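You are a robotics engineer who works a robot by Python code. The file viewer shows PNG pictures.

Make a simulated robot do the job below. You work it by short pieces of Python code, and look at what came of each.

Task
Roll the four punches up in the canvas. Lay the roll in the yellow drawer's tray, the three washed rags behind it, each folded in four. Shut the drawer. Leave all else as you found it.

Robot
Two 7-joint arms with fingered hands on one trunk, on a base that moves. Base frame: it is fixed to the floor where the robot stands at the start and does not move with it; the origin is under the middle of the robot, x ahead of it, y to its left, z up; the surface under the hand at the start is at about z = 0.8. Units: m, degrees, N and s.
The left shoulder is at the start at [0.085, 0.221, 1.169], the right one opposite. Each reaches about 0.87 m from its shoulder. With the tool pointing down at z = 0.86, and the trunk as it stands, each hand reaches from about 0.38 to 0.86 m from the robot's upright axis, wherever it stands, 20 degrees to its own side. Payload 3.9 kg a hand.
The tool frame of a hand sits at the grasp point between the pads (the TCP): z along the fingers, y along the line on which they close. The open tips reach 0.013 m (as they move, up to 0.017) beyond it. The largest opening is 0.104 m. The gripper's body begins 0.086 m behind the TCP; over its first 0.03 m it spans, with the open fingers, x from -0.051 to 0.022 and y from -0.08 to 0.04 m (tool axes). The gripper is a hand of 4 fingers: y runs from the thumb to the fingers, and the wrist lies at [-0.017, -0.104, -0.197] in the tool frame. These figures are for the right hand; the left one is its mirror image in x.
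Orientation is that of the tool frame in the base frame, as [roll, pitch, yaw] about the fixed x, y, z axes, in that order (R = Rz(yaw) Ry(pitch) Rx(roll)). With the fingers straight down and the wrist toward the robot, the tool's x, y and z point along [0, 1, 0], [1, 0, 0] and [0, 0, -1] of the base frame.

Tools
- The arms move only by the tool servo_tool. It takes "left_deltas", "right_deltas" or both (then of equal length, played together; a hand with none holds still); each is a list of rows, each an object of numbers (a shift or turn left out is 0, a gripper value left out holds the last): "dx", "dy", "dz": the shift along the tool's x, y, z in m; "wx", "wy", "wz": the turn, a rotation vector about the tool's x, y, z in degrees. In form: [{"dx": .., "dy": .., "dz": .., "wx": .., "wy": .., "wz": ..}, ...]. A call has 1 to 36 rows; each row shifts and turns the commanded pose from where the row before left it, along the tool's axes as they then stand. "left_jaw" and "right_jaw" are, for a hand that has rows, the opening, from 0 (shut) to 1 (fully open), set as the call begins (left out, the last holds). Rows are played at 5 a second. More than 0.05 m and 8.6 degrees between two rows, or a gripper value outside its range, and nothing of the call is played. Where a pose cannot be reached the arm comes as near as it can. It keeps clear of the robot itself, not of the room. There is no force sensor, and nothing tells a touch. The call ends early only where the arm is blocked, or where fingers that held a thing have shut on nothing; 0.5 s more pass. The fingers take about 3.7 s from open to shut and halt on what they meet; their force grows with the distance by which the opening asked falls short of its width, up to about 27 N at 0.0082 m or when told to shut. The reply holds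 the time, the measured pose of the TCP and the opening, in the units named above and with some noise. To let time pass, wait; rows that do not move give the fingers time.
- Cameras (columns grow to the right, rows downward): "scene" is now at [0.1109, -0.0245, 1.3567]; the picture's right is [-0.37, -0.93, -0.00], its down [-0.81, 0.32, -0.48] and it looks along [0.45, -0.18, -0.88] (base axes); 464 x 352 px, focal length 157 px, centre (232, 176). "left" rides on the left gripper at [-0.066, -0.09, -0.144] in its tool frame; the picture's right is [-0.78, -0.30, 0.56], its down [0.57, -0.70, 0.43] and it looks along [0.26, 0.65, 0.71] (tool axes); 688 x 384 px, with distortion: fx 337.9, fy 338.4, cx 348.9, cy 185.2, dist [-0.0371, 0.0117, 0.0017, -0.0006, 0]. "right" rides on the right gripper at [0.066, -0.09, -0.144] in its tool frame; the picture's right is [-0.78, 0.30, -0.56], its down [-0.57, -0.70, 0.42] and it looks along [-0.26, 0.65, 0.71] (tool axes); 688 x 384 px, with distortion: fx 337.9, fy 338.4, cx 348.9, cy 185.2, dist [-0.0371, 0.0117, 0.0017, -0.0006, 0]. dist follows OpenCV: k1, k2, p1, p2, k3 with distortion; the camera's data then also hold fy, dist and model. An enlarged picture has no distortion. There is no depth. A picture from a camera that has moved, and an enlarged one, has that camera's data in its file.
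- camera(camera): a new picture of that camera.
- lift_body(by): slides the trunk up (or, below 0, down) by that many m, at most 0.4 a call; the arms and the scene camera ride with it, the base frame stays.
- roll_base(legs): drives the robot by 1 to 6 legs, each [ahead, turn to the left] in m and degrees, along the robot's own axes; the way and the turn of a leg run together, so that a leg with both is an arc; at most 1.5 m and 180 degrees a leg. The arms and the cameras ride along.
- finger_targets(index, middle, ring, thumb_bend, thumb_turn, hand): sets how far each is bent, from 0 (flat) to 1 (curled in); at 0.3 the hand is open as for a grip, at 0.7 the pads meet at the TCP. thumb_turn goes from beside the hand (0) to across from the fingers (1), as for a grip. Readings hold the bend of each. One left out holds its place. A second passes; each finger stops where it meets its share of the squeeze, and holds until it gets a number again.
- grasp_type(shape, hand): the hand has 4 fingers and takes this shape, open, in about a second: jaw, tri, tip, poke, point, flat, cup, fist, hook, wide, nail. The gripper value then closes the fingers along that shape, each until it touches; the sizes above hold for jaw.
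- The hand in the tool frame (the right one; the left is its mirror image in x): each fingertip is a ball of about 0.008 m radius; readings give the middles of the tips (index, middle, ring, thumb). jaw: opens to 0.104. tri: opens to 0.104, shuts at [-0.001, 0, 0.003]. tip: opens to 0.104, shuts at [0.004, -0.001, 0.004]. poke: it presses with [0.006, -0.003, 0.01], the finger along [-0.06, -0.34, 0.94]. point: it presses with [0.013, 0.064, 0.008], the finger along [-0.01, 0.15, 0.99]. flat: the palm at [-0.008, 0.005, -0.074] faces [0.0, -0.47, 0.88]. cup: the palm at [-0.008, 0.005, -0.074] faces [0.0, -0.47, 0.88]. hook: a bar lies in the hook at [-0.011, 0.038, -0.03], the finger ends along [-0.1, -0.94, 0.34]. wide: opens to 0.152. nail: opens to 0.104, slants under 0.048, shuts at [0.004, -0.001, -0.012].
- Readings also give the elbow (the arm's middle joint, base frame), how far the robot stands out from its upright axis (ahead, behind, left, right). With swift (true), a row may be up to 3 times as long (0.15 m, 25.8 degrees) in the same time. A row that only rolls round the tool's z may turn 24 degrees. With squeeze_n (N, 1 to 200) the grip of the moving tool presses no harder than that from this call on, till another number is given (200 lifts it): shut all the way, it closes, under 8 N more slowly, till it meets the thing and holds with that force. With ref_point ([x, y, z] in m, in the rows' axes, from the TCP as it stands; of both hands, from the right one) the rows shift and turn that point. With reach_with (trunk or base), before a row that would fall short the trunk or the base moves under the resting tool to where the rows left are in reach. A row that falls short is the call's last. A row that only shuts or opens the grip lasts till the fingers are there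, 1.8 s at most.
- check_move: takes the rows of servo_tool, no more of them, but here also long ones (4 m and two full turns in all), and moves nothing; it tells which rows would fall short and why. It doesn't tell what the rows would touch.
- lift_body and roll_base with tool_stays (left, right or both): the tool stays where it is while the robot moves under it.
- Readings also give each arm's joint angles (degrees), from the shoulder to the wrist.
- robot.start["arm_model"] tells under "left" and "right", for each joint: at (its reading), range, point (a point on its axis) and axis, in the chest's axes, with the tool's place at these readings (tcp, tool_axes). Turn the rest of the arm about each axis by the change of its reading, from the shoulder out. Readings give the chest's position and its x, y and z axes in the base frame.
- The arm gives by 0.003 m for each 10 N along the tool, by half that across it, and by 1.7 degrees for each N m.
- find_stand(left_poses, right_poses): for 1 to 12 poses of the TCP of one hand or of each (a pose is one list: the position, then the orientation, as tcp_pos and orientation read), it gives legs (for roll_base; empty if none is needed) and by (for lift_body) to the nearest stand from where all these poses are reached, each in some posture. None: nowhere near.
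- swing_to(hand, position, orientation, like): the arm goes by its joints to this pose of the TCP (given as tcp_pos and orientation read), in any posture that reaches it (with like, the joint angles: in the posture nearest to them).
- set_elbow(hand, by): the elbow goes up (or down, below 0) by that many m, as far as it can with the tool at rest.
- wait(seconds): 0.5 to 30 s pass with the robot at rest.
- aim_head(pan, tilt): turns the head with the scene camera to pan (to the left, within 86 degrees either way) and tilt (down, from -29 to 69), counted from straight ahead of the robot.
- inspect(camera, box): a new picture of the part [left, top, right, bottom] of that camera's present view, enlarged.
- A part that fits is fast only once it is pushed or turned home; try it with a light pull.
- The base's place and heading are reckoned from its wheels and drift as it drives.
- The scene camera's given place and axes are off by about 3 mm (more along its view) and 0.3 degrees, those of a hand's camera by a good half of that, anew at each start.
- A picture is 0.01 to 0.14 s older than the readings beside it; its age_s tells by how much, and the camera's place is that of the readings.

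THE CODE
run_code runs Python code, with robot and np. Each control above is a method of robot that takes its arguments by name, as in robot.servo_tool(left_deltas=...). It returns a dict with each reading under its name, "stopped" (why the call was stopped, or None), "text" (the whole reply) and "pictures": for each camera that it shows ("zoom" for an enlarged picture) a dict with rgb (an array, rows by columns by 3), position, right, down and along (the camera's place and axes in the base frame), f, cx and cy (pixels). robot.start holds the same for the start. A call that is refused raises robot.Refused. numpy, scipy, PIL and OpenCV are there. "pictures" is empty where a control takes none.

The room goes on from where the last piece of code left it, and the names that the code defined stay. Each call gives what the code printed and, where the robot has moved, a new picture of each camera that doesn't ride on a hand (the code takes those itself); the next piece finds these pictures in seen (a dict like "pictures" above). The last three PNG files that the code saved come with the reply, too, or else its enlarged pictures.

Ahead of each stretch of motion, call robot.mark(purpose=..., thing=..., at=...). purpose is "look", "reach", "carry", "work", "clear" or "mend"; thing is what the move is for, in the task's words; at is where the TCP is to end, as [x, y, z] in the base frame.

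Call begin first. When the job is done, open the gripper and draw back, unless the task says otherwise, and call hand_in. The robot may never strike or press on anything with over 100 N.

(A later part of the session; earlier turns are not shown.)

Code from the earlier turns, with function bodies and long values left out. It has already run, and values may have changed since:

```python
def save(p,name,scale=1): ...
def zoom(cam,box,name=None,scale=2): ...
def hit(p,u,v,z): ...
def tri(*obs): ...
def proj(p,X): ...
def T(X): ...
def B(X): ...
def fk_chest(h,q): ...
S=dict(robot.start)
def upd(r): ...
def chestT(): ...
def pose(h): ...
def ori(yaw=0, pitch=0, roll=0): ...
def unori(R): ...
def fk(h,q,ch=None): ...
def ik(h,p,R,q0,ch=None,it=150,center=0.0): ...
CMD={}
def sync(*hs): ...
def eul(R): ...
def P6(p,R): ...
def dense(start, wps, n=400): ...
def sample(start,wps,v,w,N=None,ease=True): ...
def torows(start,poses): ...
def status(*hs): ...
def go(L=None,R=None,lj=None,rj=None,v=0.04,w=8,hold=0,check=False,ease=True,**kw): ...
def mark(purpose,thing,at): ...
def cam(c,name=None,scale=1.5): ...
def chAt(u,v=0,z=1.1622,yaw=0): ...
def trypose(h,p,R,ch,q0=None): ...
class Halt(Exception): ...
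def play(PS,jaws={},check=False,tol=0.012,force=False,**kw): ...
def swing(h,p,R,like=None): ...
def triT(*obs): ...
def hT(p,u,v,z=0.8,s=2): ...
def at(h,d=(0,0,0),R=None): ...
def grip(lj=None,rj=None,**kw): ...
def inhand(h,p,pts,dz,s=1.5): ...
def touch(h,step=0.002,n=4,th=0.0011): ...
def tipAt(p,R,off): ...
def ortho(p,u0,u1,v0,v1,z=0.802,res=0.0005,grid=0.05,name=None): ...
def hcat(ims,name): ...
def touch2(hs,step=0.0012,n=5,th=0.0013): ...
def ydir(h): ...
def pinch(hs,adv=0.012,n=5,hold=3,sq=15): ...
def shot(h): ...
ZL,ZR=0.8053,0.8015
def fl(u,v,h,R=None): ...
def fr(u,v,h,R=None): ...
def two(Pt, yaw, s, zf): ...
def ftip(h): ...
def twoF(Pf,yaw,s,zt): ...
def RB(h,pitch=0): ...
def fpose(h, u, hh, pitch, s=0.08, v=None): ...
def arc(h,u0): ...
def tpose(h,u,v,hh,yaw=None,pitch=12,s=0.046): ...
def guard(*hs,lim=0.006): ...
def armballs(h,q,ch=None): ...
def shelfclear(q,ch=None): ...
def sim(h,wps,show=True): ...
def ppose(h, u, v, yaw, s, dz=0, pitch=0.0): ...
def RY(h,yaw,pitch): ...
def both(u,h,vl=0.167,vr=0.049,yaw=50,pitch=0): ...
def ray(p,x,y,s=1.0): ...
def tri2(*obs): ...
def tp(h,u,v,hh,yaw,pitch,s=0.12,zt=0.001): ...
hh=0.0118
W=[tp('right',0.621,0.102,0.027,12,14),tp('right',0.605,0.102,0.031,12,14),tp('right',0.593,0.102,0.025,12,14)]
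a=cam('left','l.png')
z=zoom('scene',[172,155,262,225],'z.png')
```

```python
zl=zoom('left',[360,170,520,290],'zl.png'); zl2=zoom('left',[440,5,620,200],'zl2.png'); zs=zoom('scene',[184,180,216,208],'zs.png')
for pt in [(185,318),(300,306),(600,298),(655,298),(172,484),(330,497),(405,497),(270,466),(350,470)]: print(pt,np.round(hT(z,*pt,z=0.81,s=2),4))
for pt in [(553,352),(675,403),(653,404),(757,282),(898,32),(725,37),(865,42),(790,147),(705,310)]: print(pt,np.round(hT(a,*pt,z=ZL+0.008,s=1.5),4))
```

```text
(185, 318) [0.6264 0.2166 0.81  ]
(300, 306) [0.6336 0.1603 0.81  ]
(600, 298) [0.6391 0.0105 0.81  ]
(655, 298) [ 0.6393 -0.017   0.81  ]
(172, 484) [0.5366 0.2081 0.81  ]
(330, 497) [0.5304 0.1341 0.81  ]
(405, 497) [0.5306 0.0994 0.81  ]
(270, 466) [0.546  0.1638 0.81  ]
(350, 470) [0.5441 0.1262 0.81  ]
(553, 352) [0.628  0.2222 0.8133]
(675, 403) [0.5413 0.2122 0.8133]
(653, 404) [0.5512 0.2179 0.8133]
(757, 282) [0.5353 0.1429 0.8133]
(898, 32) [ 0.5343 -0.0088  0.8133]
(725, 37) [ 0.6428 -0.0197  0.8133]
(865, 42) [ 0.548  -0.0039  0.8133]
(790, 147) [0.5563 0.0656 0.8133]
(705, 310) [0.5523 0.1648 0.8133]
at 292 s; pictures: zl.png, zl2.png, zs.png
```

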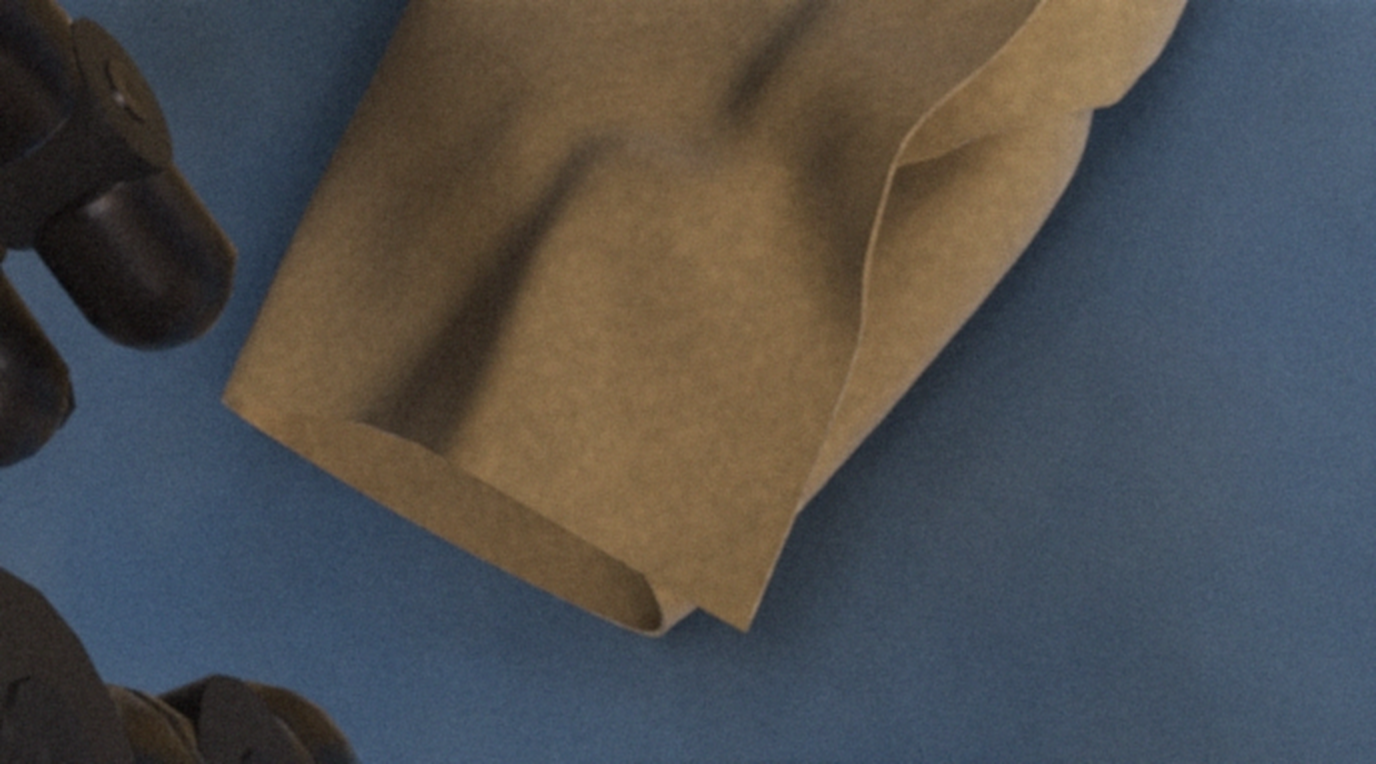

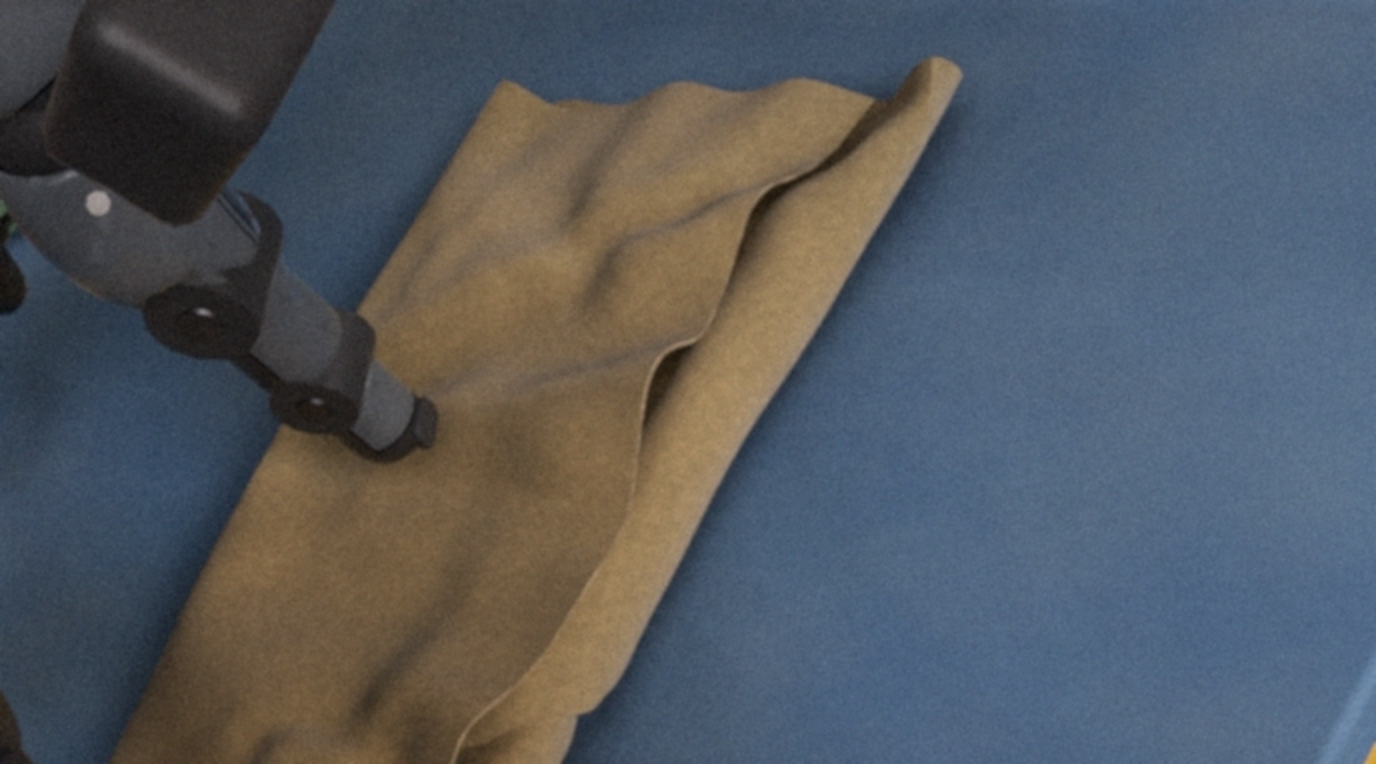

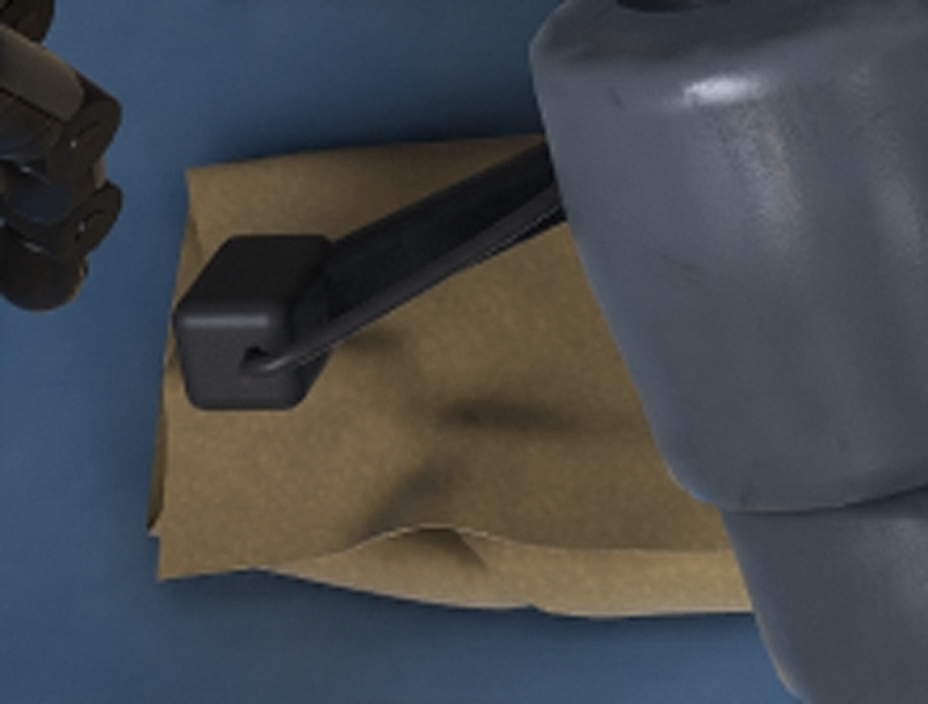

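```python
print({k:(v if k not in('pictures','text','arm_model') else '...') for k,v in S.items()})
```

```text
{'stopped': None, 'text': '...', 'time_s': 291.5, 'left_tcp_pos': [0.5886, 0.0022, 0.9052], 'left_orientation': [172.9, -4.0, 37.2], 'left_width': 0.0321, 'left_shape': 'jaw', 'left_bend': [0.58, 0.58, 0.58, 0.58, 1.0], 'left_fingertips': [[-0.0096, 0.0227, 0.0031], [0.0109, 0.0237, 0.0039], [0.032, 0.0239, 0.0002], [0.0005, -0.0252, 0.0028]], 'left_joint angles': [-15.8, 61.9, -23.7, 132.2, 24.8, -41.0, 21.0], 'left_elbow': [0.3048, 0.3831, 1.135], 'right_tcp_pos': [0.6429, -0.1512, 0.8501], 'right_orientation': [165.9, 0.1, 78.8], 'right_width': 0.0999, 'right_shape': 'jaw', 'right_bend': [0.3, 0.3, 0.3, 0.16, 0.98], 'right_fingertips': [[0.0114, 0.0591, 0.0038], [-0.011, 0.0593, 0.0036], [-0.0345, 0.0602, 0.0009], [0.0, -0.0604, 0.0007]], 'right_joint angles': [52.2, 19.1, -90.4, 84.2, -2.0, -62.7, 97.1], 'right_elbow': [0.282, -0.3962, 1.1131], 'trunk travel left (down, up)': [-0.734, 0.206], 'robot x, y, heading': [0.0929, -0.0387, -23.1], 'stands out': [0.62, 0.24, 0.55, 0.32], 'chest position': [0.0908, -0.0387, 1.2807], 'chest axes': [[0.9205, -0.3908, -0.0001], [0.3908, 0.9205, -0.0001], [0.0002, 0.0001, 1.0]], 'head pan, tilt': [0.1, 55.0], 'pictures': '...', 'arm_model': '...', 'right hand out of reach, approached as far as the arm can': 'row 2 (row 2: joint 1, 4 at its end (1 is at the shoulder); short by 0.034 m and 3.0 degrees)', "left joints allow a turn about the tool's z of": [260.0, -90.0], "right joints allow a turn about the tool's z of": [60.0, -140.0], 'stopped in row 9 (left hand)': 'the held thing left the tool; the commanded pose is now the measured one', 'stopped in row 6 (right hand)': 'the held thing left the tool; the commanded pose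 is now the measured one'}
at 292 s; pictures: none, as the robot has not moved
```

```python
def tipT(h,i):
    p,R=pose(h); return p+R@np.array(S[h+'_fingertips'][i])
W=[tp('right',0.560,0.100,0.028,12,14),tp('right',0.541,0.098,0.016,12,14),tp('right',0.540,0.098,0.004,12,14),tp('right',0.539,0.098,0.0002,12,14)]
mark('mend','canvas',W[-1][0])
go(R=W,v=0.012)
print(np.round(tipT('right',3),4)); status()
go(R=at('right',(-0.028,0,0)),v=0.007)
print(np.round(tipT('right',3),4)); status()
a=cam('left','l.png')
```

```text
[0.5383 0.0984 0.8105]
L p [0.5398 0.2343 0.9052] ypr [-30.    7.1   4. ] err mm [-0.2 -0.7 -0.1] w 0.0321 bend [0.58, 0.58, 0.58, 0.58, 1.0] q [-15.8, 61.8, -23.8, 132.2, 24.8, -40.9, 21.0] elb [0.13 0.47 1.14]
R p [0.5955 0.1106 0.8257] ypr [12.  13.9 -0.2] err mm [-0.2  0.5 -0.5] w 0.0999 bend [0.3, 0.3, 0.3, 0.15, 0.98] q [48.1, 20.0, -94.5, 89.1, -7.7, -67.3, 101.6] elb [ 0.4  -0.26  1.1 ]
[0.5112 0.0992 0.81  ]
L p [0.5399 0.2344 0.9052] ypr [-30.    7.1   4. ] err mm [-0.1 -0.6 -0.1] w 0.0321 bend [0.58, 0.58, 0.58, 0.58, 1.0] q [-15.8, 61.8, -23.8, 132.2, 24.8, -40.9, 21.0] elb [0.13 0.47 1.14]
R p [0.568  0.1103 0.8257] ypr [12.  14.  -0.2] err mm [ 0.3  0.2 -0.5] w 0.0999 bend [0.3, 0.3, 0.3, 0.13, 0.97] q [45.9, 20.5, -95.4, 92.8, -10.2, -70.8, 102.1] elb [ 0.39 -0.27  1.09]
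at 295 s; pictures: scene, l.png
```

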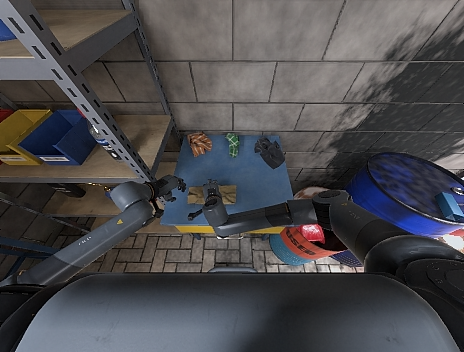

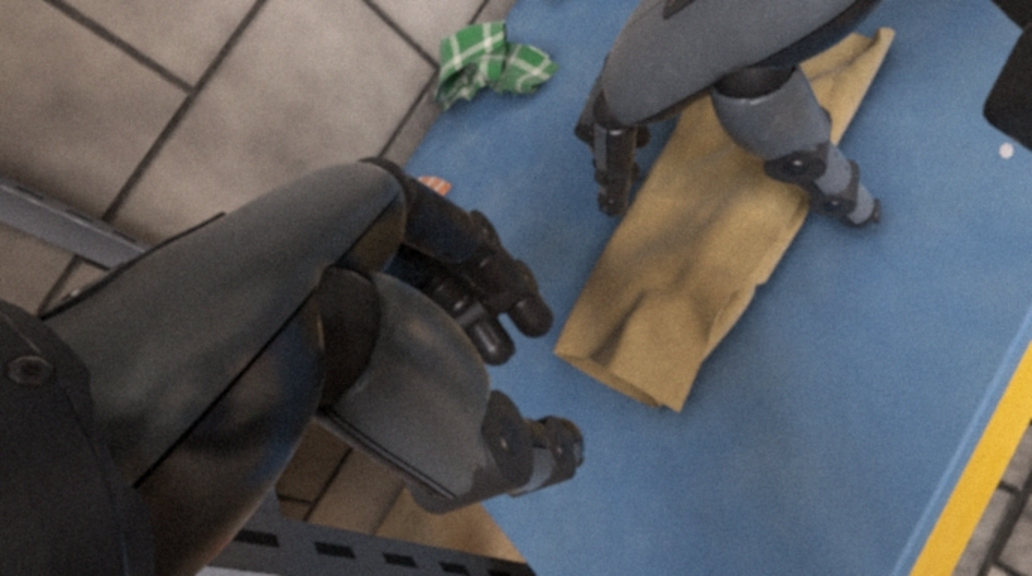

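```python
zl=zoom('left',[420,10,620,290],'zl.png'); zs=zoom('scene',[182,180,242,214],'zs.png'); b=cam('right','r.png')
```

```text
at 295 s; pictures: zl.png, zs.png, r.png
```

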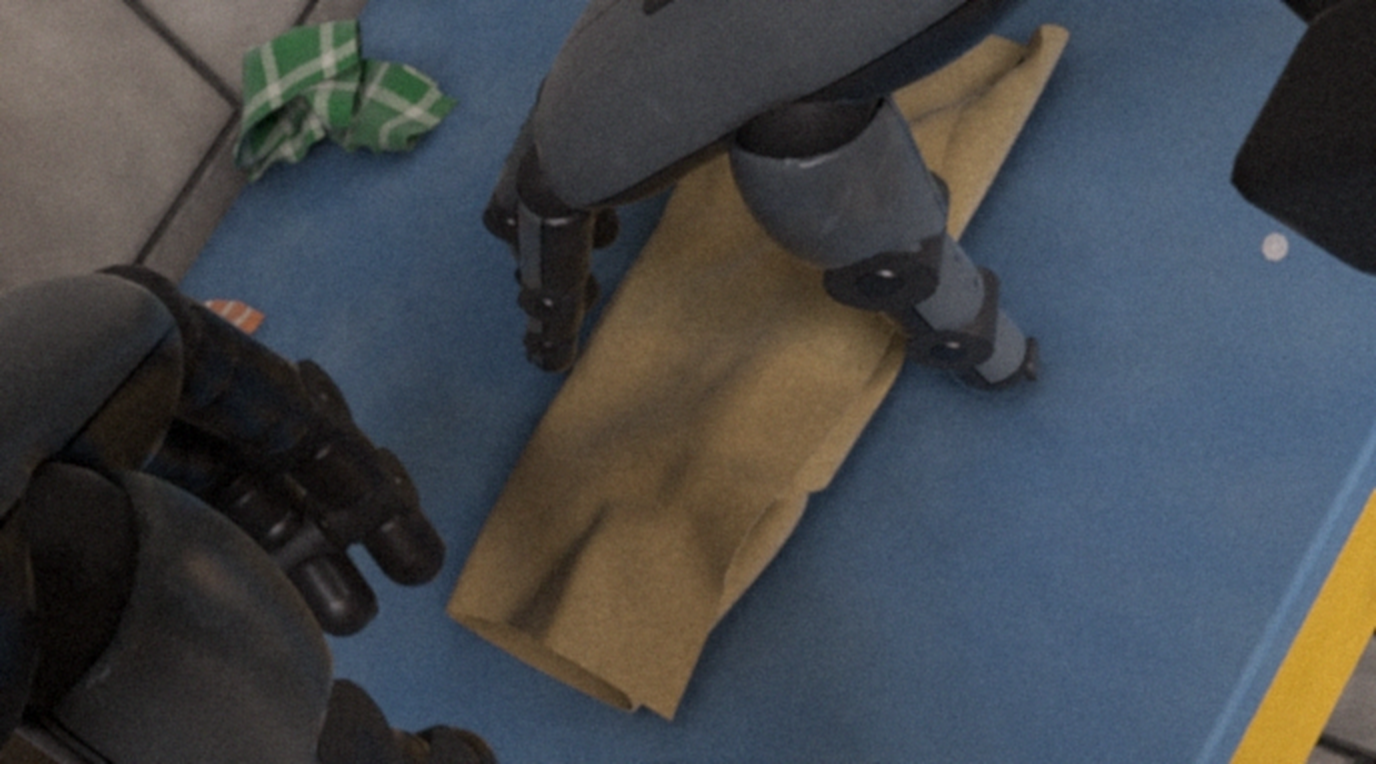

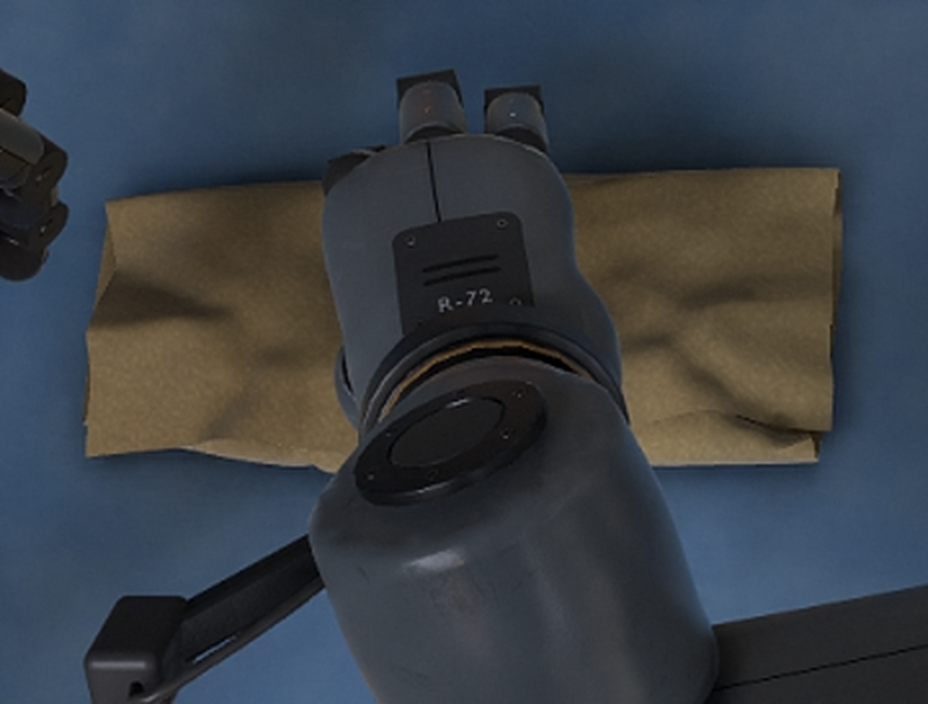

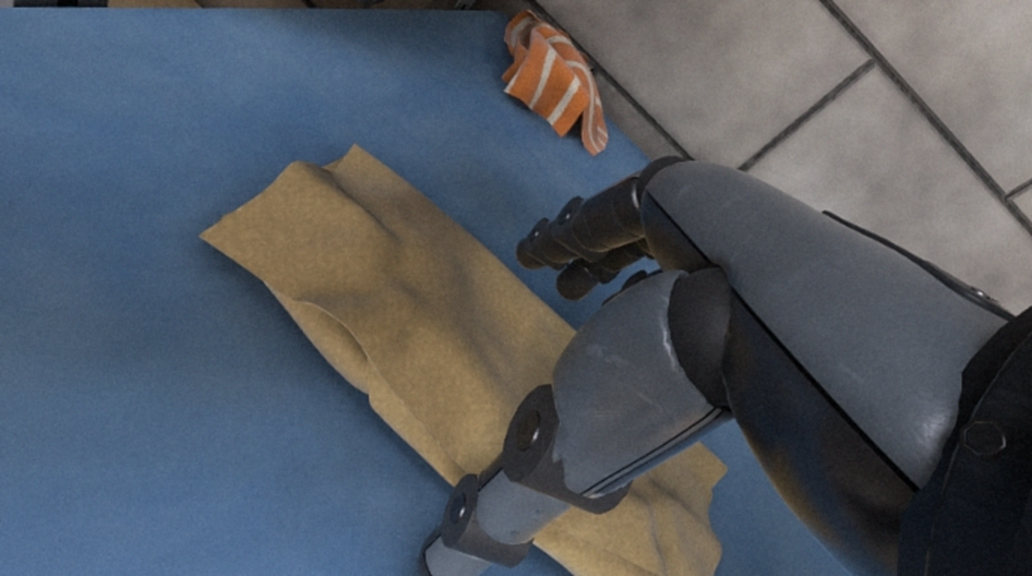

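```python
W=[tp('right',0.525,0.099,0.022,12,14),tp('right',0.585,0.101,0.030,12,14),tp('right',0.601,0.102,0.022,12,14),tp('right',0.602,0.102,0.0122,12,14)]
mark('mend','canvas',W[-1][0])
go(R=W,v=0.016)
print(np.round(tipT('right',3),4), S['right_bend'])
go(R=[tp('right',0.628,0.102,0.0122,12,14),tp('right',0.628,0.102,0.026,12,14),tp('right',0.60,0.101,0.030,12,14),tp('right',0.570,0.100,0.022,12,14)],v=0.009)
print(np.round(tipT('right',3),4), S['right_bend'])
a=cam('left','l.png'); zl=zoom('left',[400,10,600,290],'zl.png'); zs=zoom('scene',[182,175,242,209],'zs.png')
```

```text
[0.6019 0.104  0.8218] [0.3, 0.3, 0.3, 0.13, 0.97]
[0.5709 0.0999 0.8317] [0.3, 0.3, 0.3, 0.32, 0.97]
at 301 s; pictures: scene, l.png, zl.png, zs.png
```

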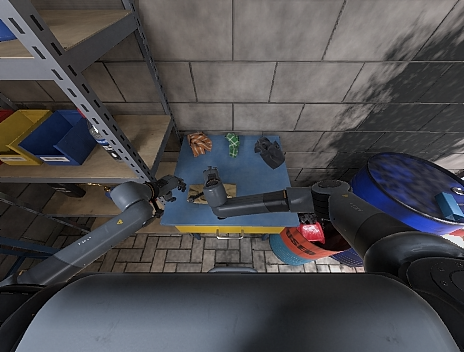

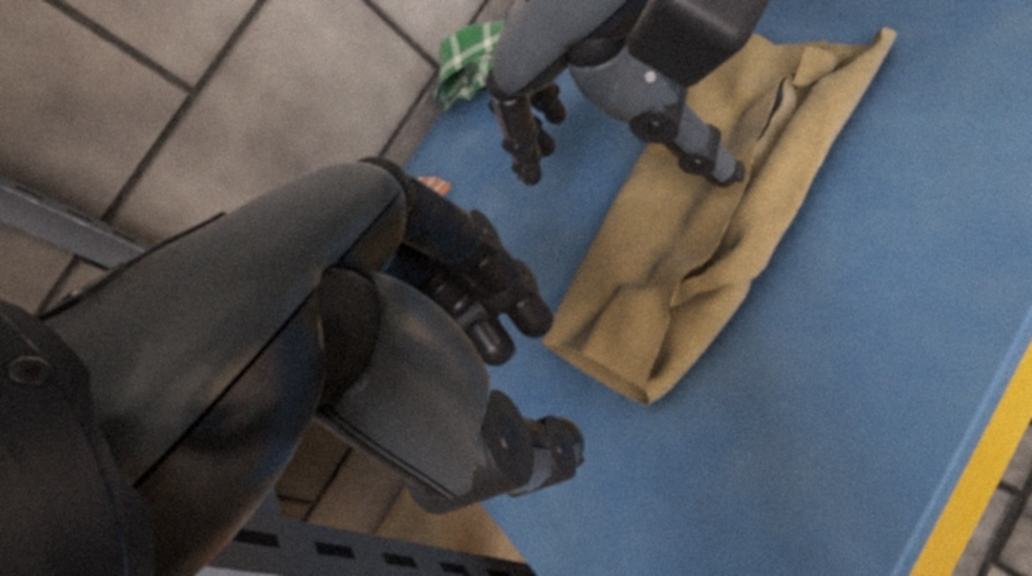

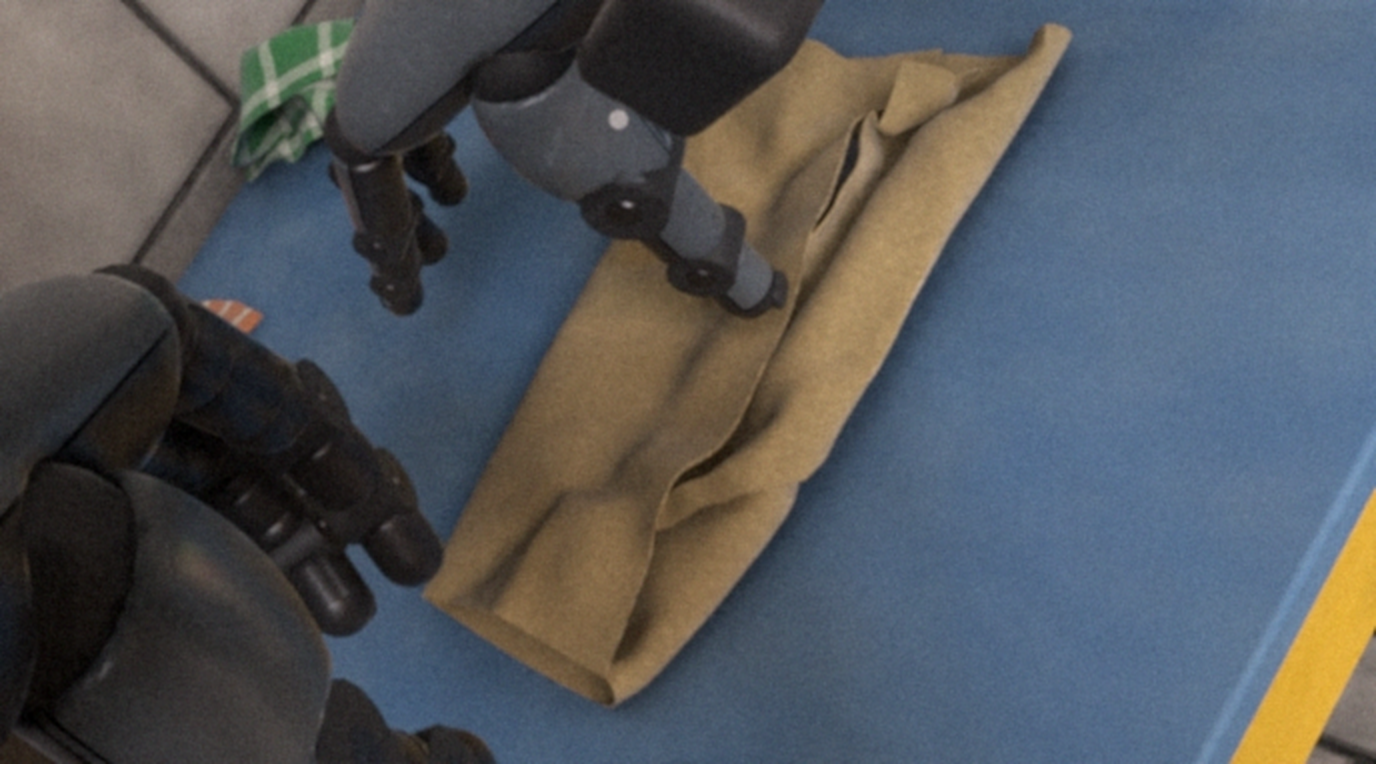

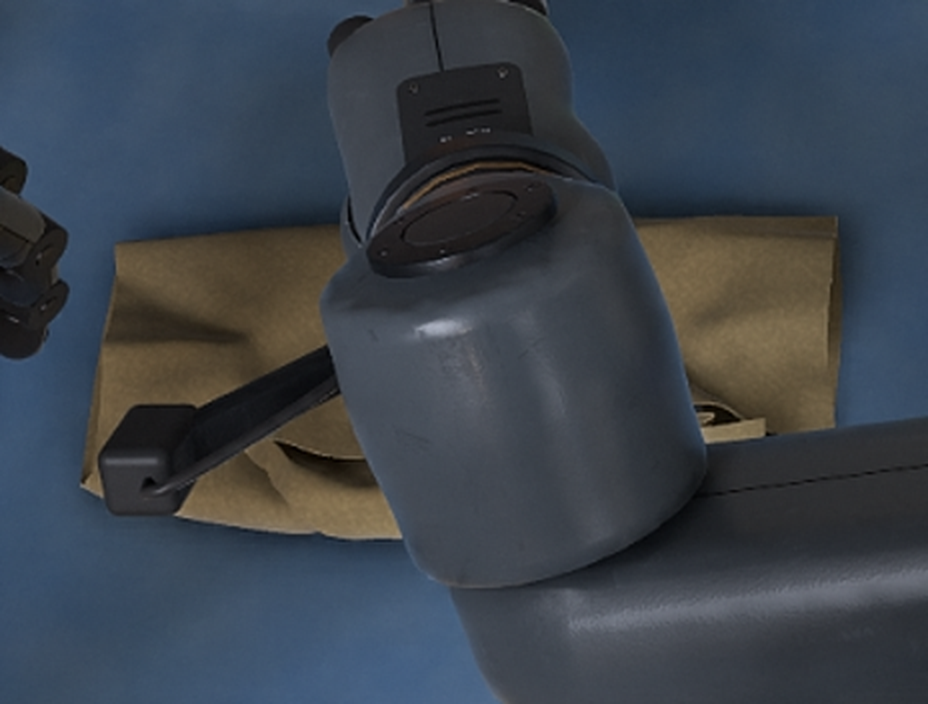

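```python
for pt in [(790,330),(750,400),(870,380),(900,310),(850,160),(740,420)]: print(pt,np.round(hT(zl,*pt,z=ZL+0.008,s=2),4))
W=[tp('right',0.553,0.098,0.016,12,14),tp('right',0.553,0.098,0.004,12,14),tp('right',0.553,0.098,-0.0012,12,14)]
go(R=W,v=0.010)
print(np.round(tipT('right',3),4), S['right_bend']); status()
go(R=at('right',(-0.040,0,0)),v=0.007)
print(np.round(tipT('right',3),4), S['right_bend'])
a=cam('left','l.png'); zl=zoom('left',[420,10,640,290],'zl.png')
```

```text
(790, 330) [0.5655 0.0971 0.8133]
(750, 400) [0.5652 0.1218 0.8133]
(870, 380) [0.5356 0.1086 0.8133]
(900, 310) [0.5381 0.0861 0.8133]
(850, 160) [0.5782 0.0346 0.8133]
(740, 420) [0.5647 0.1287 0.8133]
[0.5524 0.0981 0.81  ] [0.3, 0.3, 0.3, 0.3, 0.98]
L p [0.5395 0.2343 0.9055] ypr [-30.    7.1   4. ] err mm [-0.5 -0.7  0.2] w 0.0321 bend [0.58, 0.58, 0.58, 0.58, 1.0] q [-15.8, 61.9, -23.7, 132.3, 24.9, -41.0, 21.0] elb [0.13 0.47 1.14]
R p [0.6101 0.1104 0.8252] ypr [12.  13.8 -0.1] err mm [0.4 0.3 0.4] w 0.104 bend [0.3, 0.3, 0.3, 0.3, 0.98] q [49.0, 19.6, -93.9, 87.0, -6.4, -65.3, 101.1] elb [ 0.4  -0.26  1.1 ]
[0.5138 0.0979 0.8103] [0.3, 0.3, 0.3, 0.14, 0.97]
at 304 s; pictures: scene, l.png, zl.png
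```

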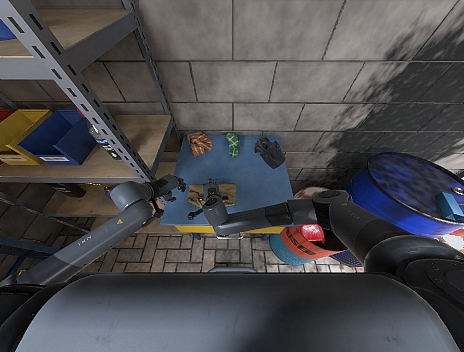

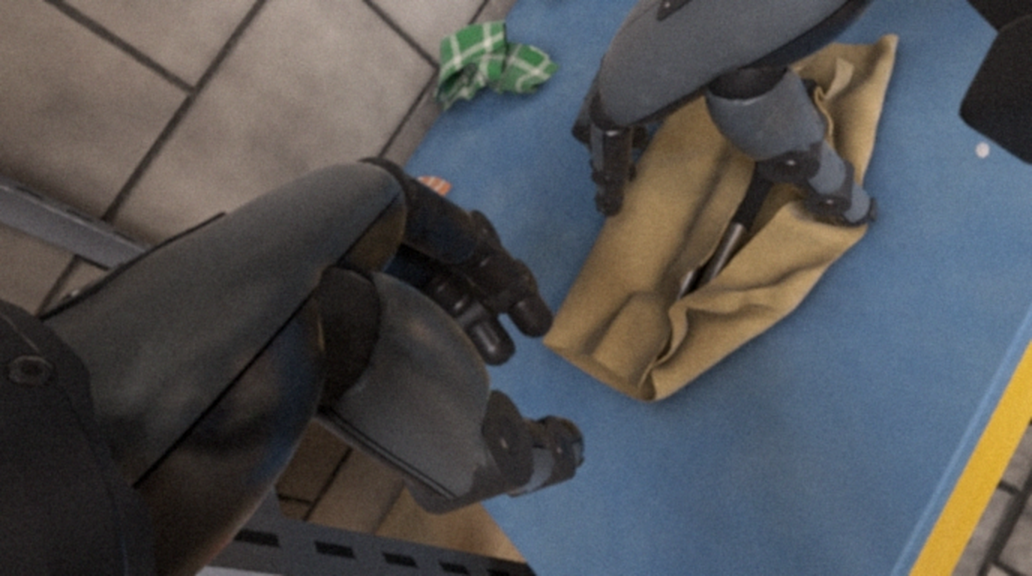

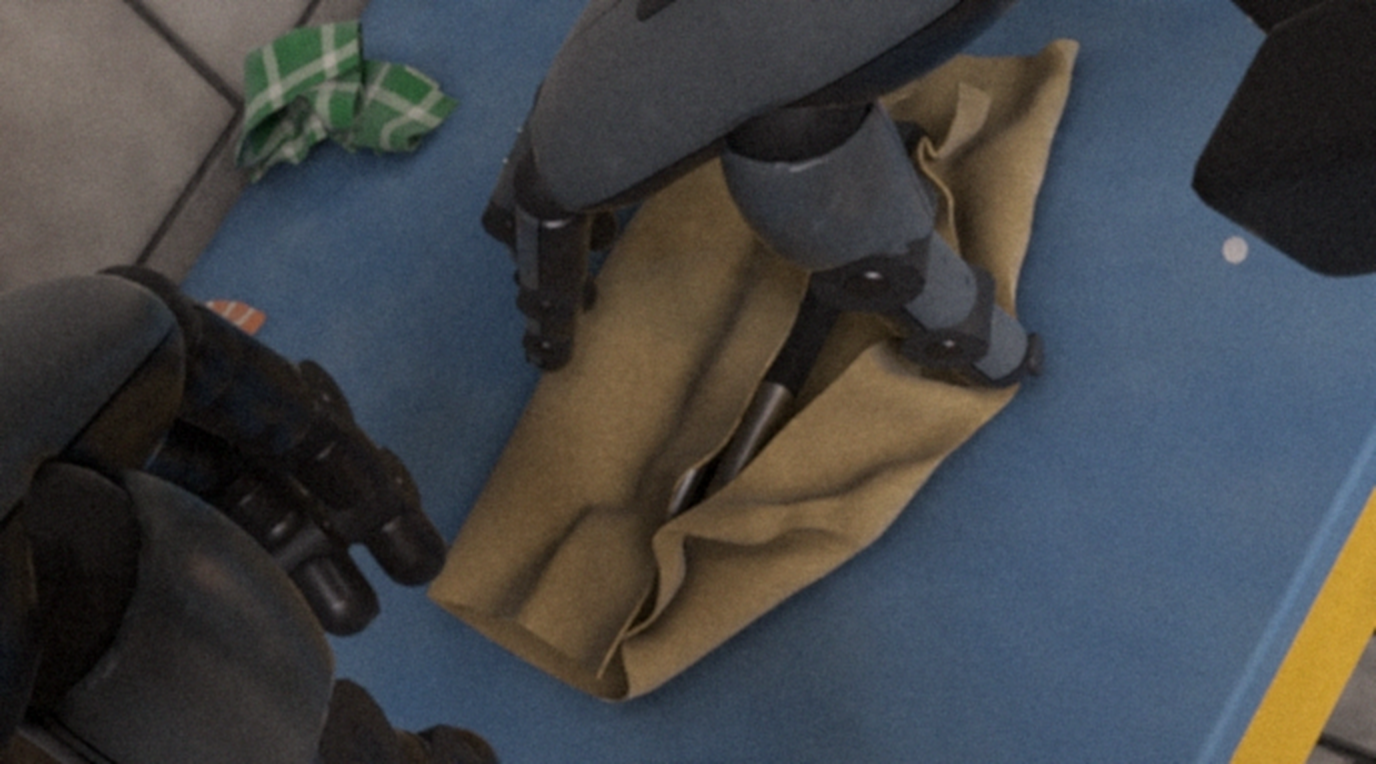

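```python
W=[tp('right',0.514,0.097,0.02,14,14),(np.array([0.55,0.02,ZR+0.075]),RY('right',35,5))]
go(R=W,rj=0.37,v=0.02)
status()
a=cam('left','l.png'); b=cam('right','r.png'); zs=zoom('scene',[182,175,242,215],'zs.png')
```

```text
L p [0.5399 0.234  0.9054] ypr [-30.    7.1   4. ] err mm [-0.1 -1.   0.1] w 0.0321 bend [0.58, 0.58, 0.58, 0.58, 1.0] q [-15.8, 61.9, -23.8, 132.2, 24.8, -40.9, 21.0] elb [0.13 0.47 1.14]
R p [0.5503 0.0204 0.8761] ypr [35.5  4.4 -2.9] err mm [ 0.3  0.4 -0.4] w 0.0394 bend [0.56, 0.55, 0.55, 0.54, 1.0] q [55.0, 47.3, -96.8, 117.6, 5.3, -53.0, 79.8] elb [ 0.4  -0.38  1.18]
at 306 s; pictures: scene, l.png, r.png, zs.png
```

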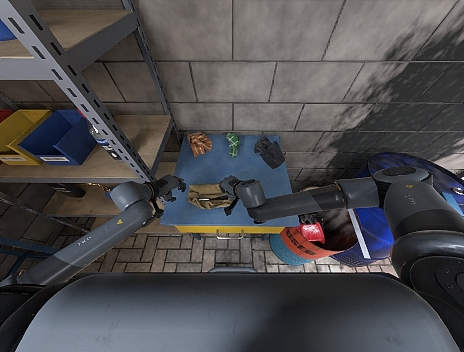

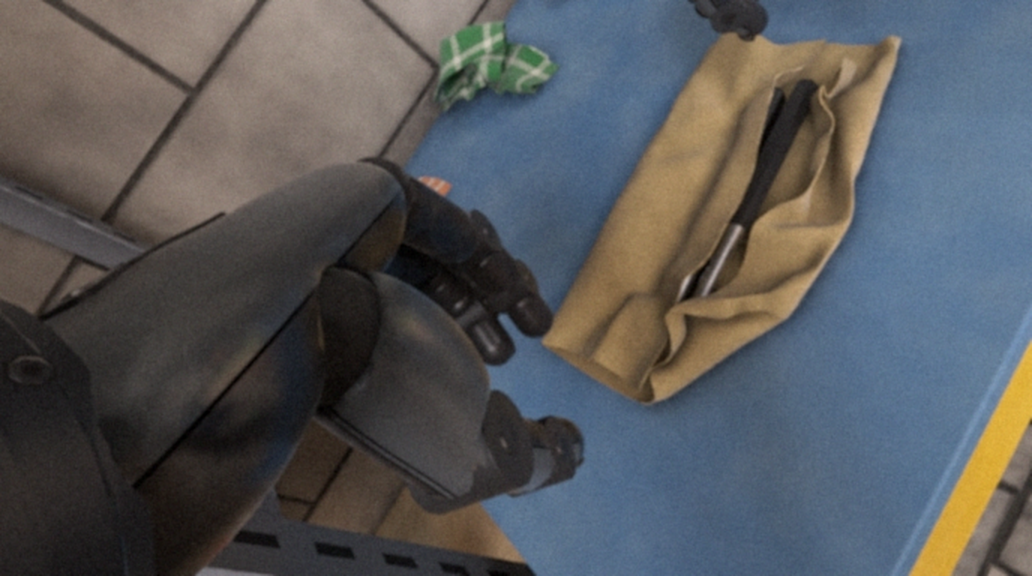

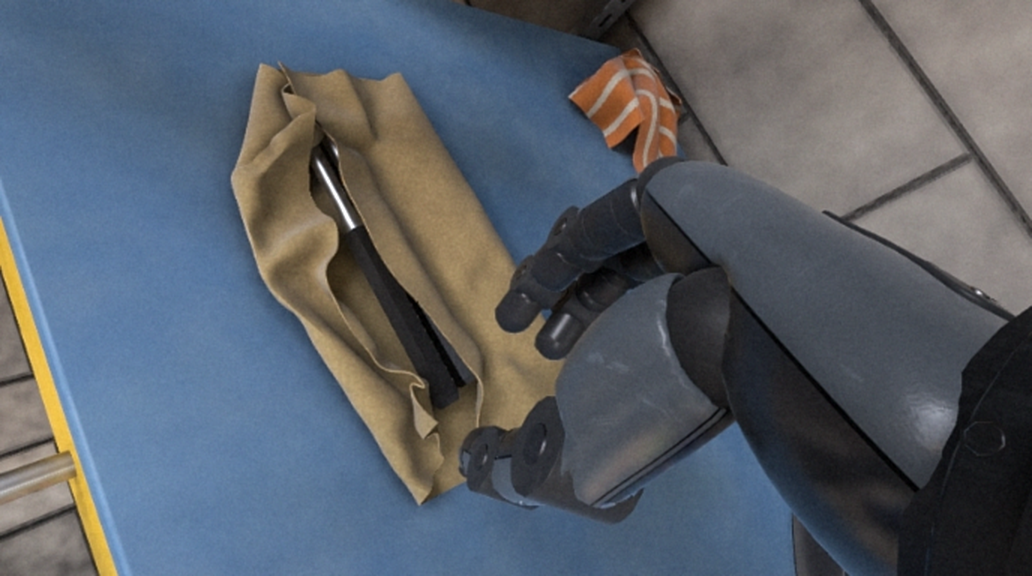

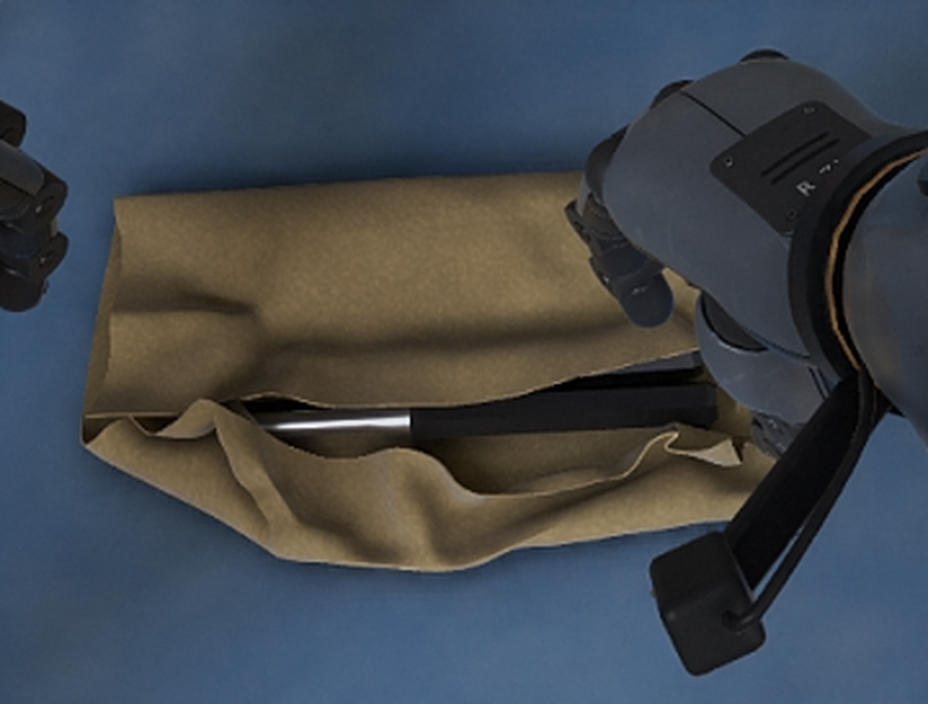

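```python
for pt in [(480,494),(400,450),(215,402),(670,435),(450,572),(280,557),(720,520),(500,418),(710,403),(270,428)]: print(pt,np.round(hT(zs,*pt,z=0.812,s=2),4))
s7=0.089
def tr(u,v,hh,yaw=15,pitch=18): return tp('right',u,v,hh,yaw,pitch,s7,0.002)
W=[tr(0.545,0.074,0.030),tr(0.548,0.075,0.015),tr(0.547,0.075,0.003),tr(0.515,0.078,0.0025),tr(0.492,0.070,0.0025,20),tr(0.492,0.030,0.0025,28),tr(0.500,-0.005,0.0025,35),tr(0.505,-0.025,0.005,38),tr(0.51,-0.03,0.035,40,12)]
sim('right',W)
mark('mend','canvas',W[-2][0])
go(R=W[:3],rj=0.7,v=0.014)
print(np.round(tipT('right',3),4), S['right_bend'])
go(R=W[3:],v=0.012)
status()
a=cam('left','l.png'); b=cam('right','r.png'); zs=zoom('scene',[182,178,242,222],'zs.png')
```

```text
(480, 494) [0.531  0.0902 0.812 ]
(400, 450) [0.5454 0.1155 0.812 ]
(215, 402) [0.5613 0.1738 0.812 ]
(670, 435) [0.5508 0.0338 0.812 ]
(450, 572) [0.5061 0.0971 0.812 ]
(280, 557) [0.5106 0.1477 0.812 ]
(720, 520) [0.523 0.018 0.812]
(500, 418) [0.5563 0.0859 0.812 ]
(710, 403) [0.5617 0.0218 0.812 ]
(270, 428) [0.5525 0.1558 0.812 ]
right min shelf clearance 0.000 max err 0.000 q [  56.   54. -105.  114.  -18.  -38.   97.] elb [ 0.39 -0.41  1.19] wr [ 0.44 -0.11  1.03]
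[0.547  0.0753 0.8113] [0.42, 0.42, 0.42, 0.44, 0.99]
L p [0.54   0.2346 0.9052] ypr [-30.    7.1   4. ] err mm [ 0.  -0.4 -0.1] w 0.0321 bend [0.58, 0.58, 0.58, 0.58, 1.0] q [-15.8, 61.8, -23.8, 132.2, 24.8, -40.9, 21.0] elb [0.13 0.47 1.14]
R p [ 0.5438 -0.0024  0.8551] ypr [40.4 12.  -0.1] err mm [ 0.8 -0.1 -1.6] w 0.0705 bend [0.42, 0.42, 0.42, 0.44, 0.99] q [55.6, 53.8, -105.3, 113.8, -17.9, -37.5, 97.4] elb [ 0.39 -0.41  1.19]
at 312 s; pictures: scene, l.png, r.png, zs.png
```

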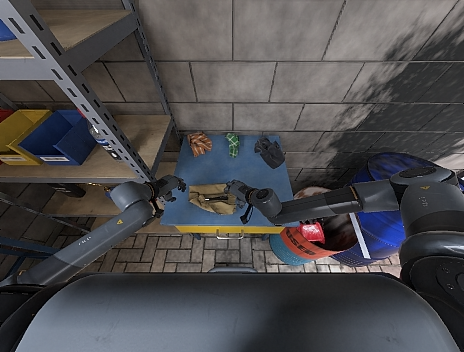

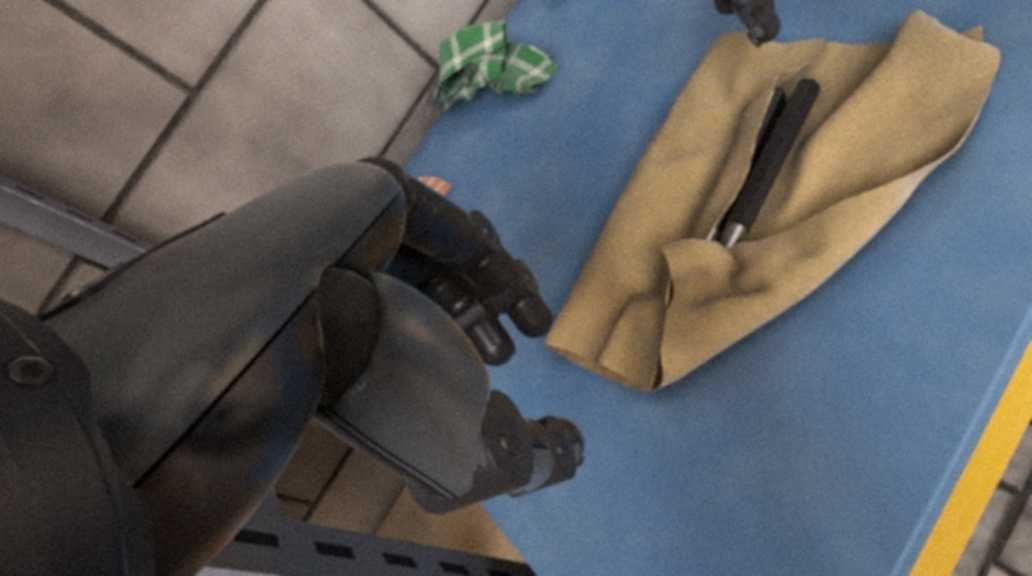

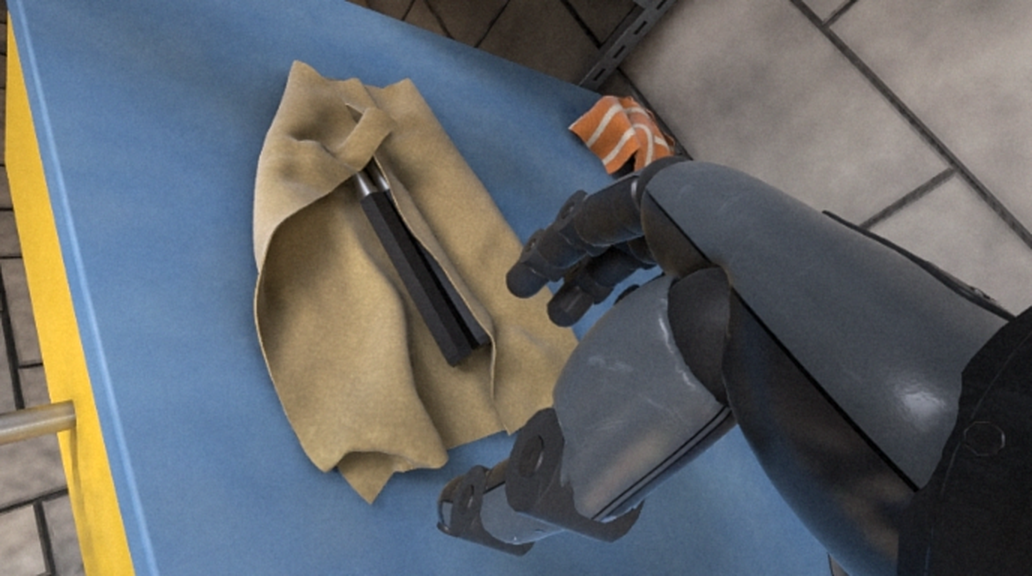

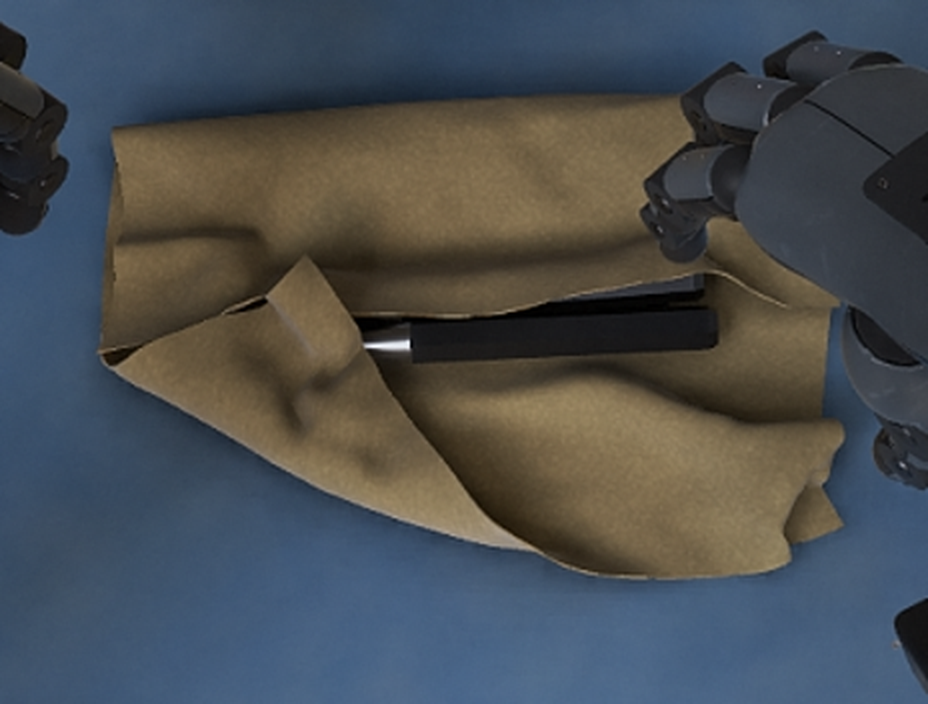

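```python
for pt in [(305,260),(400,400),(480,510),(540,550),(300,470),(105,358),(600,575),(790,568),(843,525),(830,400)]: print(pt,np.round(hT(zs,*pt,z=0.812,s=2),4))
def tl(u,v,hh,yaw=25,pitch=18): return tp('left',u,v,hh,-yaw,pitch,s7,0.002)
WL=[tl(0.515,0.15,0.075),tl(0.526,0.088,0.040),tl(0.527,0.083,0.018),tl(0.527,0.084,0.003)]
WR=[(np.array([0.55,-0.06,ZR+0.075]),RY('right',48,6)),(np.array([0.545,-0.10,ZR+0.075]),RY('right',55,3)),(np.array([0.545,-0.10,ZR+0.075]),RY('right',55,3)),(np.array([0.545,-0.10,ZR+0.075]),RY('right',55,3))]
WL2=[tl(0.527,0.125,0.003,28),tl(0.507,0.155,0.0028,32),tl(0.492,0.185,0.0028,36),tl(0.488,0.222,0.0028,40),tl(0.490,0.235,0.010,42,16),tl(0.495,0.235,0.035,45,12)]
sim('left',WL+WL2)
mark('mend','canvas',WL2[-3][0])
go(L=WL,R=WR,lj=0.7,rj=0.37,v=0.025)
print(np.round(tipT('left',3),4), S['left_bend'])
go(L=WL2,v=0.012)
status()
a=cam('left','l.png'); b=cam('right','r.png'); zs=zoom('scene',[182,178,242,222],'zs.png')
```

```text
(305, 260) [0.5839 0.149  0.812 ]
(400, 400) [0.5364 0.1149 0.812 ]
(480, 510) [0.5014 0.0882 0.812 ]
(540, 550) [0.4893 0.0698 0.812 ]
(300, 470) [0.5137 0.1423 0.812 ]
(105, 358) [0.5498 0.206  0.812 ]
(600, 575) [0.4818 0.0521 0.812 ]
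(790, 568) [ 0.4842 -0.0027  0.812 ]
(843, 525) [ 0.4974 -0.0181  0.812 ]
(830, 400) [ 0.5371 -0.0146  0.812 ]
left min shelf clearance 0.076 max err 0.000 q [  0.  77. -49. 124.  27. -13.  24.] elb [0.19 0.5  1.19] wr [0.44 0.32 1.03]
[0.5269 0.0831 0.8152] [0.42, 0.42, 0.42, 0.42, 0.99]
L p [0.5256 0.2045 0.8598] ypr [-44.4  11.8  -0.1] err mm [ 0.1 -0.  -0.7] w 0.0726 bend [0.42, 0.42, 0.42, 0.42, 0.99] q [-0.4, 76.7, -48.3, 123.9, 26.1, -13.7, 24.7] elb [0.18 0.5  1.19]
R p [ 0.5462 -0.0998  0.8758] ypr [55.2  1.5 -2.3] err mm [ 1.2  0.2 -0.7] w 0.04 bend [0.56, 0.55, 0.55, 0.53, 1.0] q [73.6, 68.8, -119.6, 119.0, -2.8, -16.6, 79.0] elb [ 0.38 -0.44  1.29]
at 318 s; pictures: scene, l.png, r.png, zs.png
```

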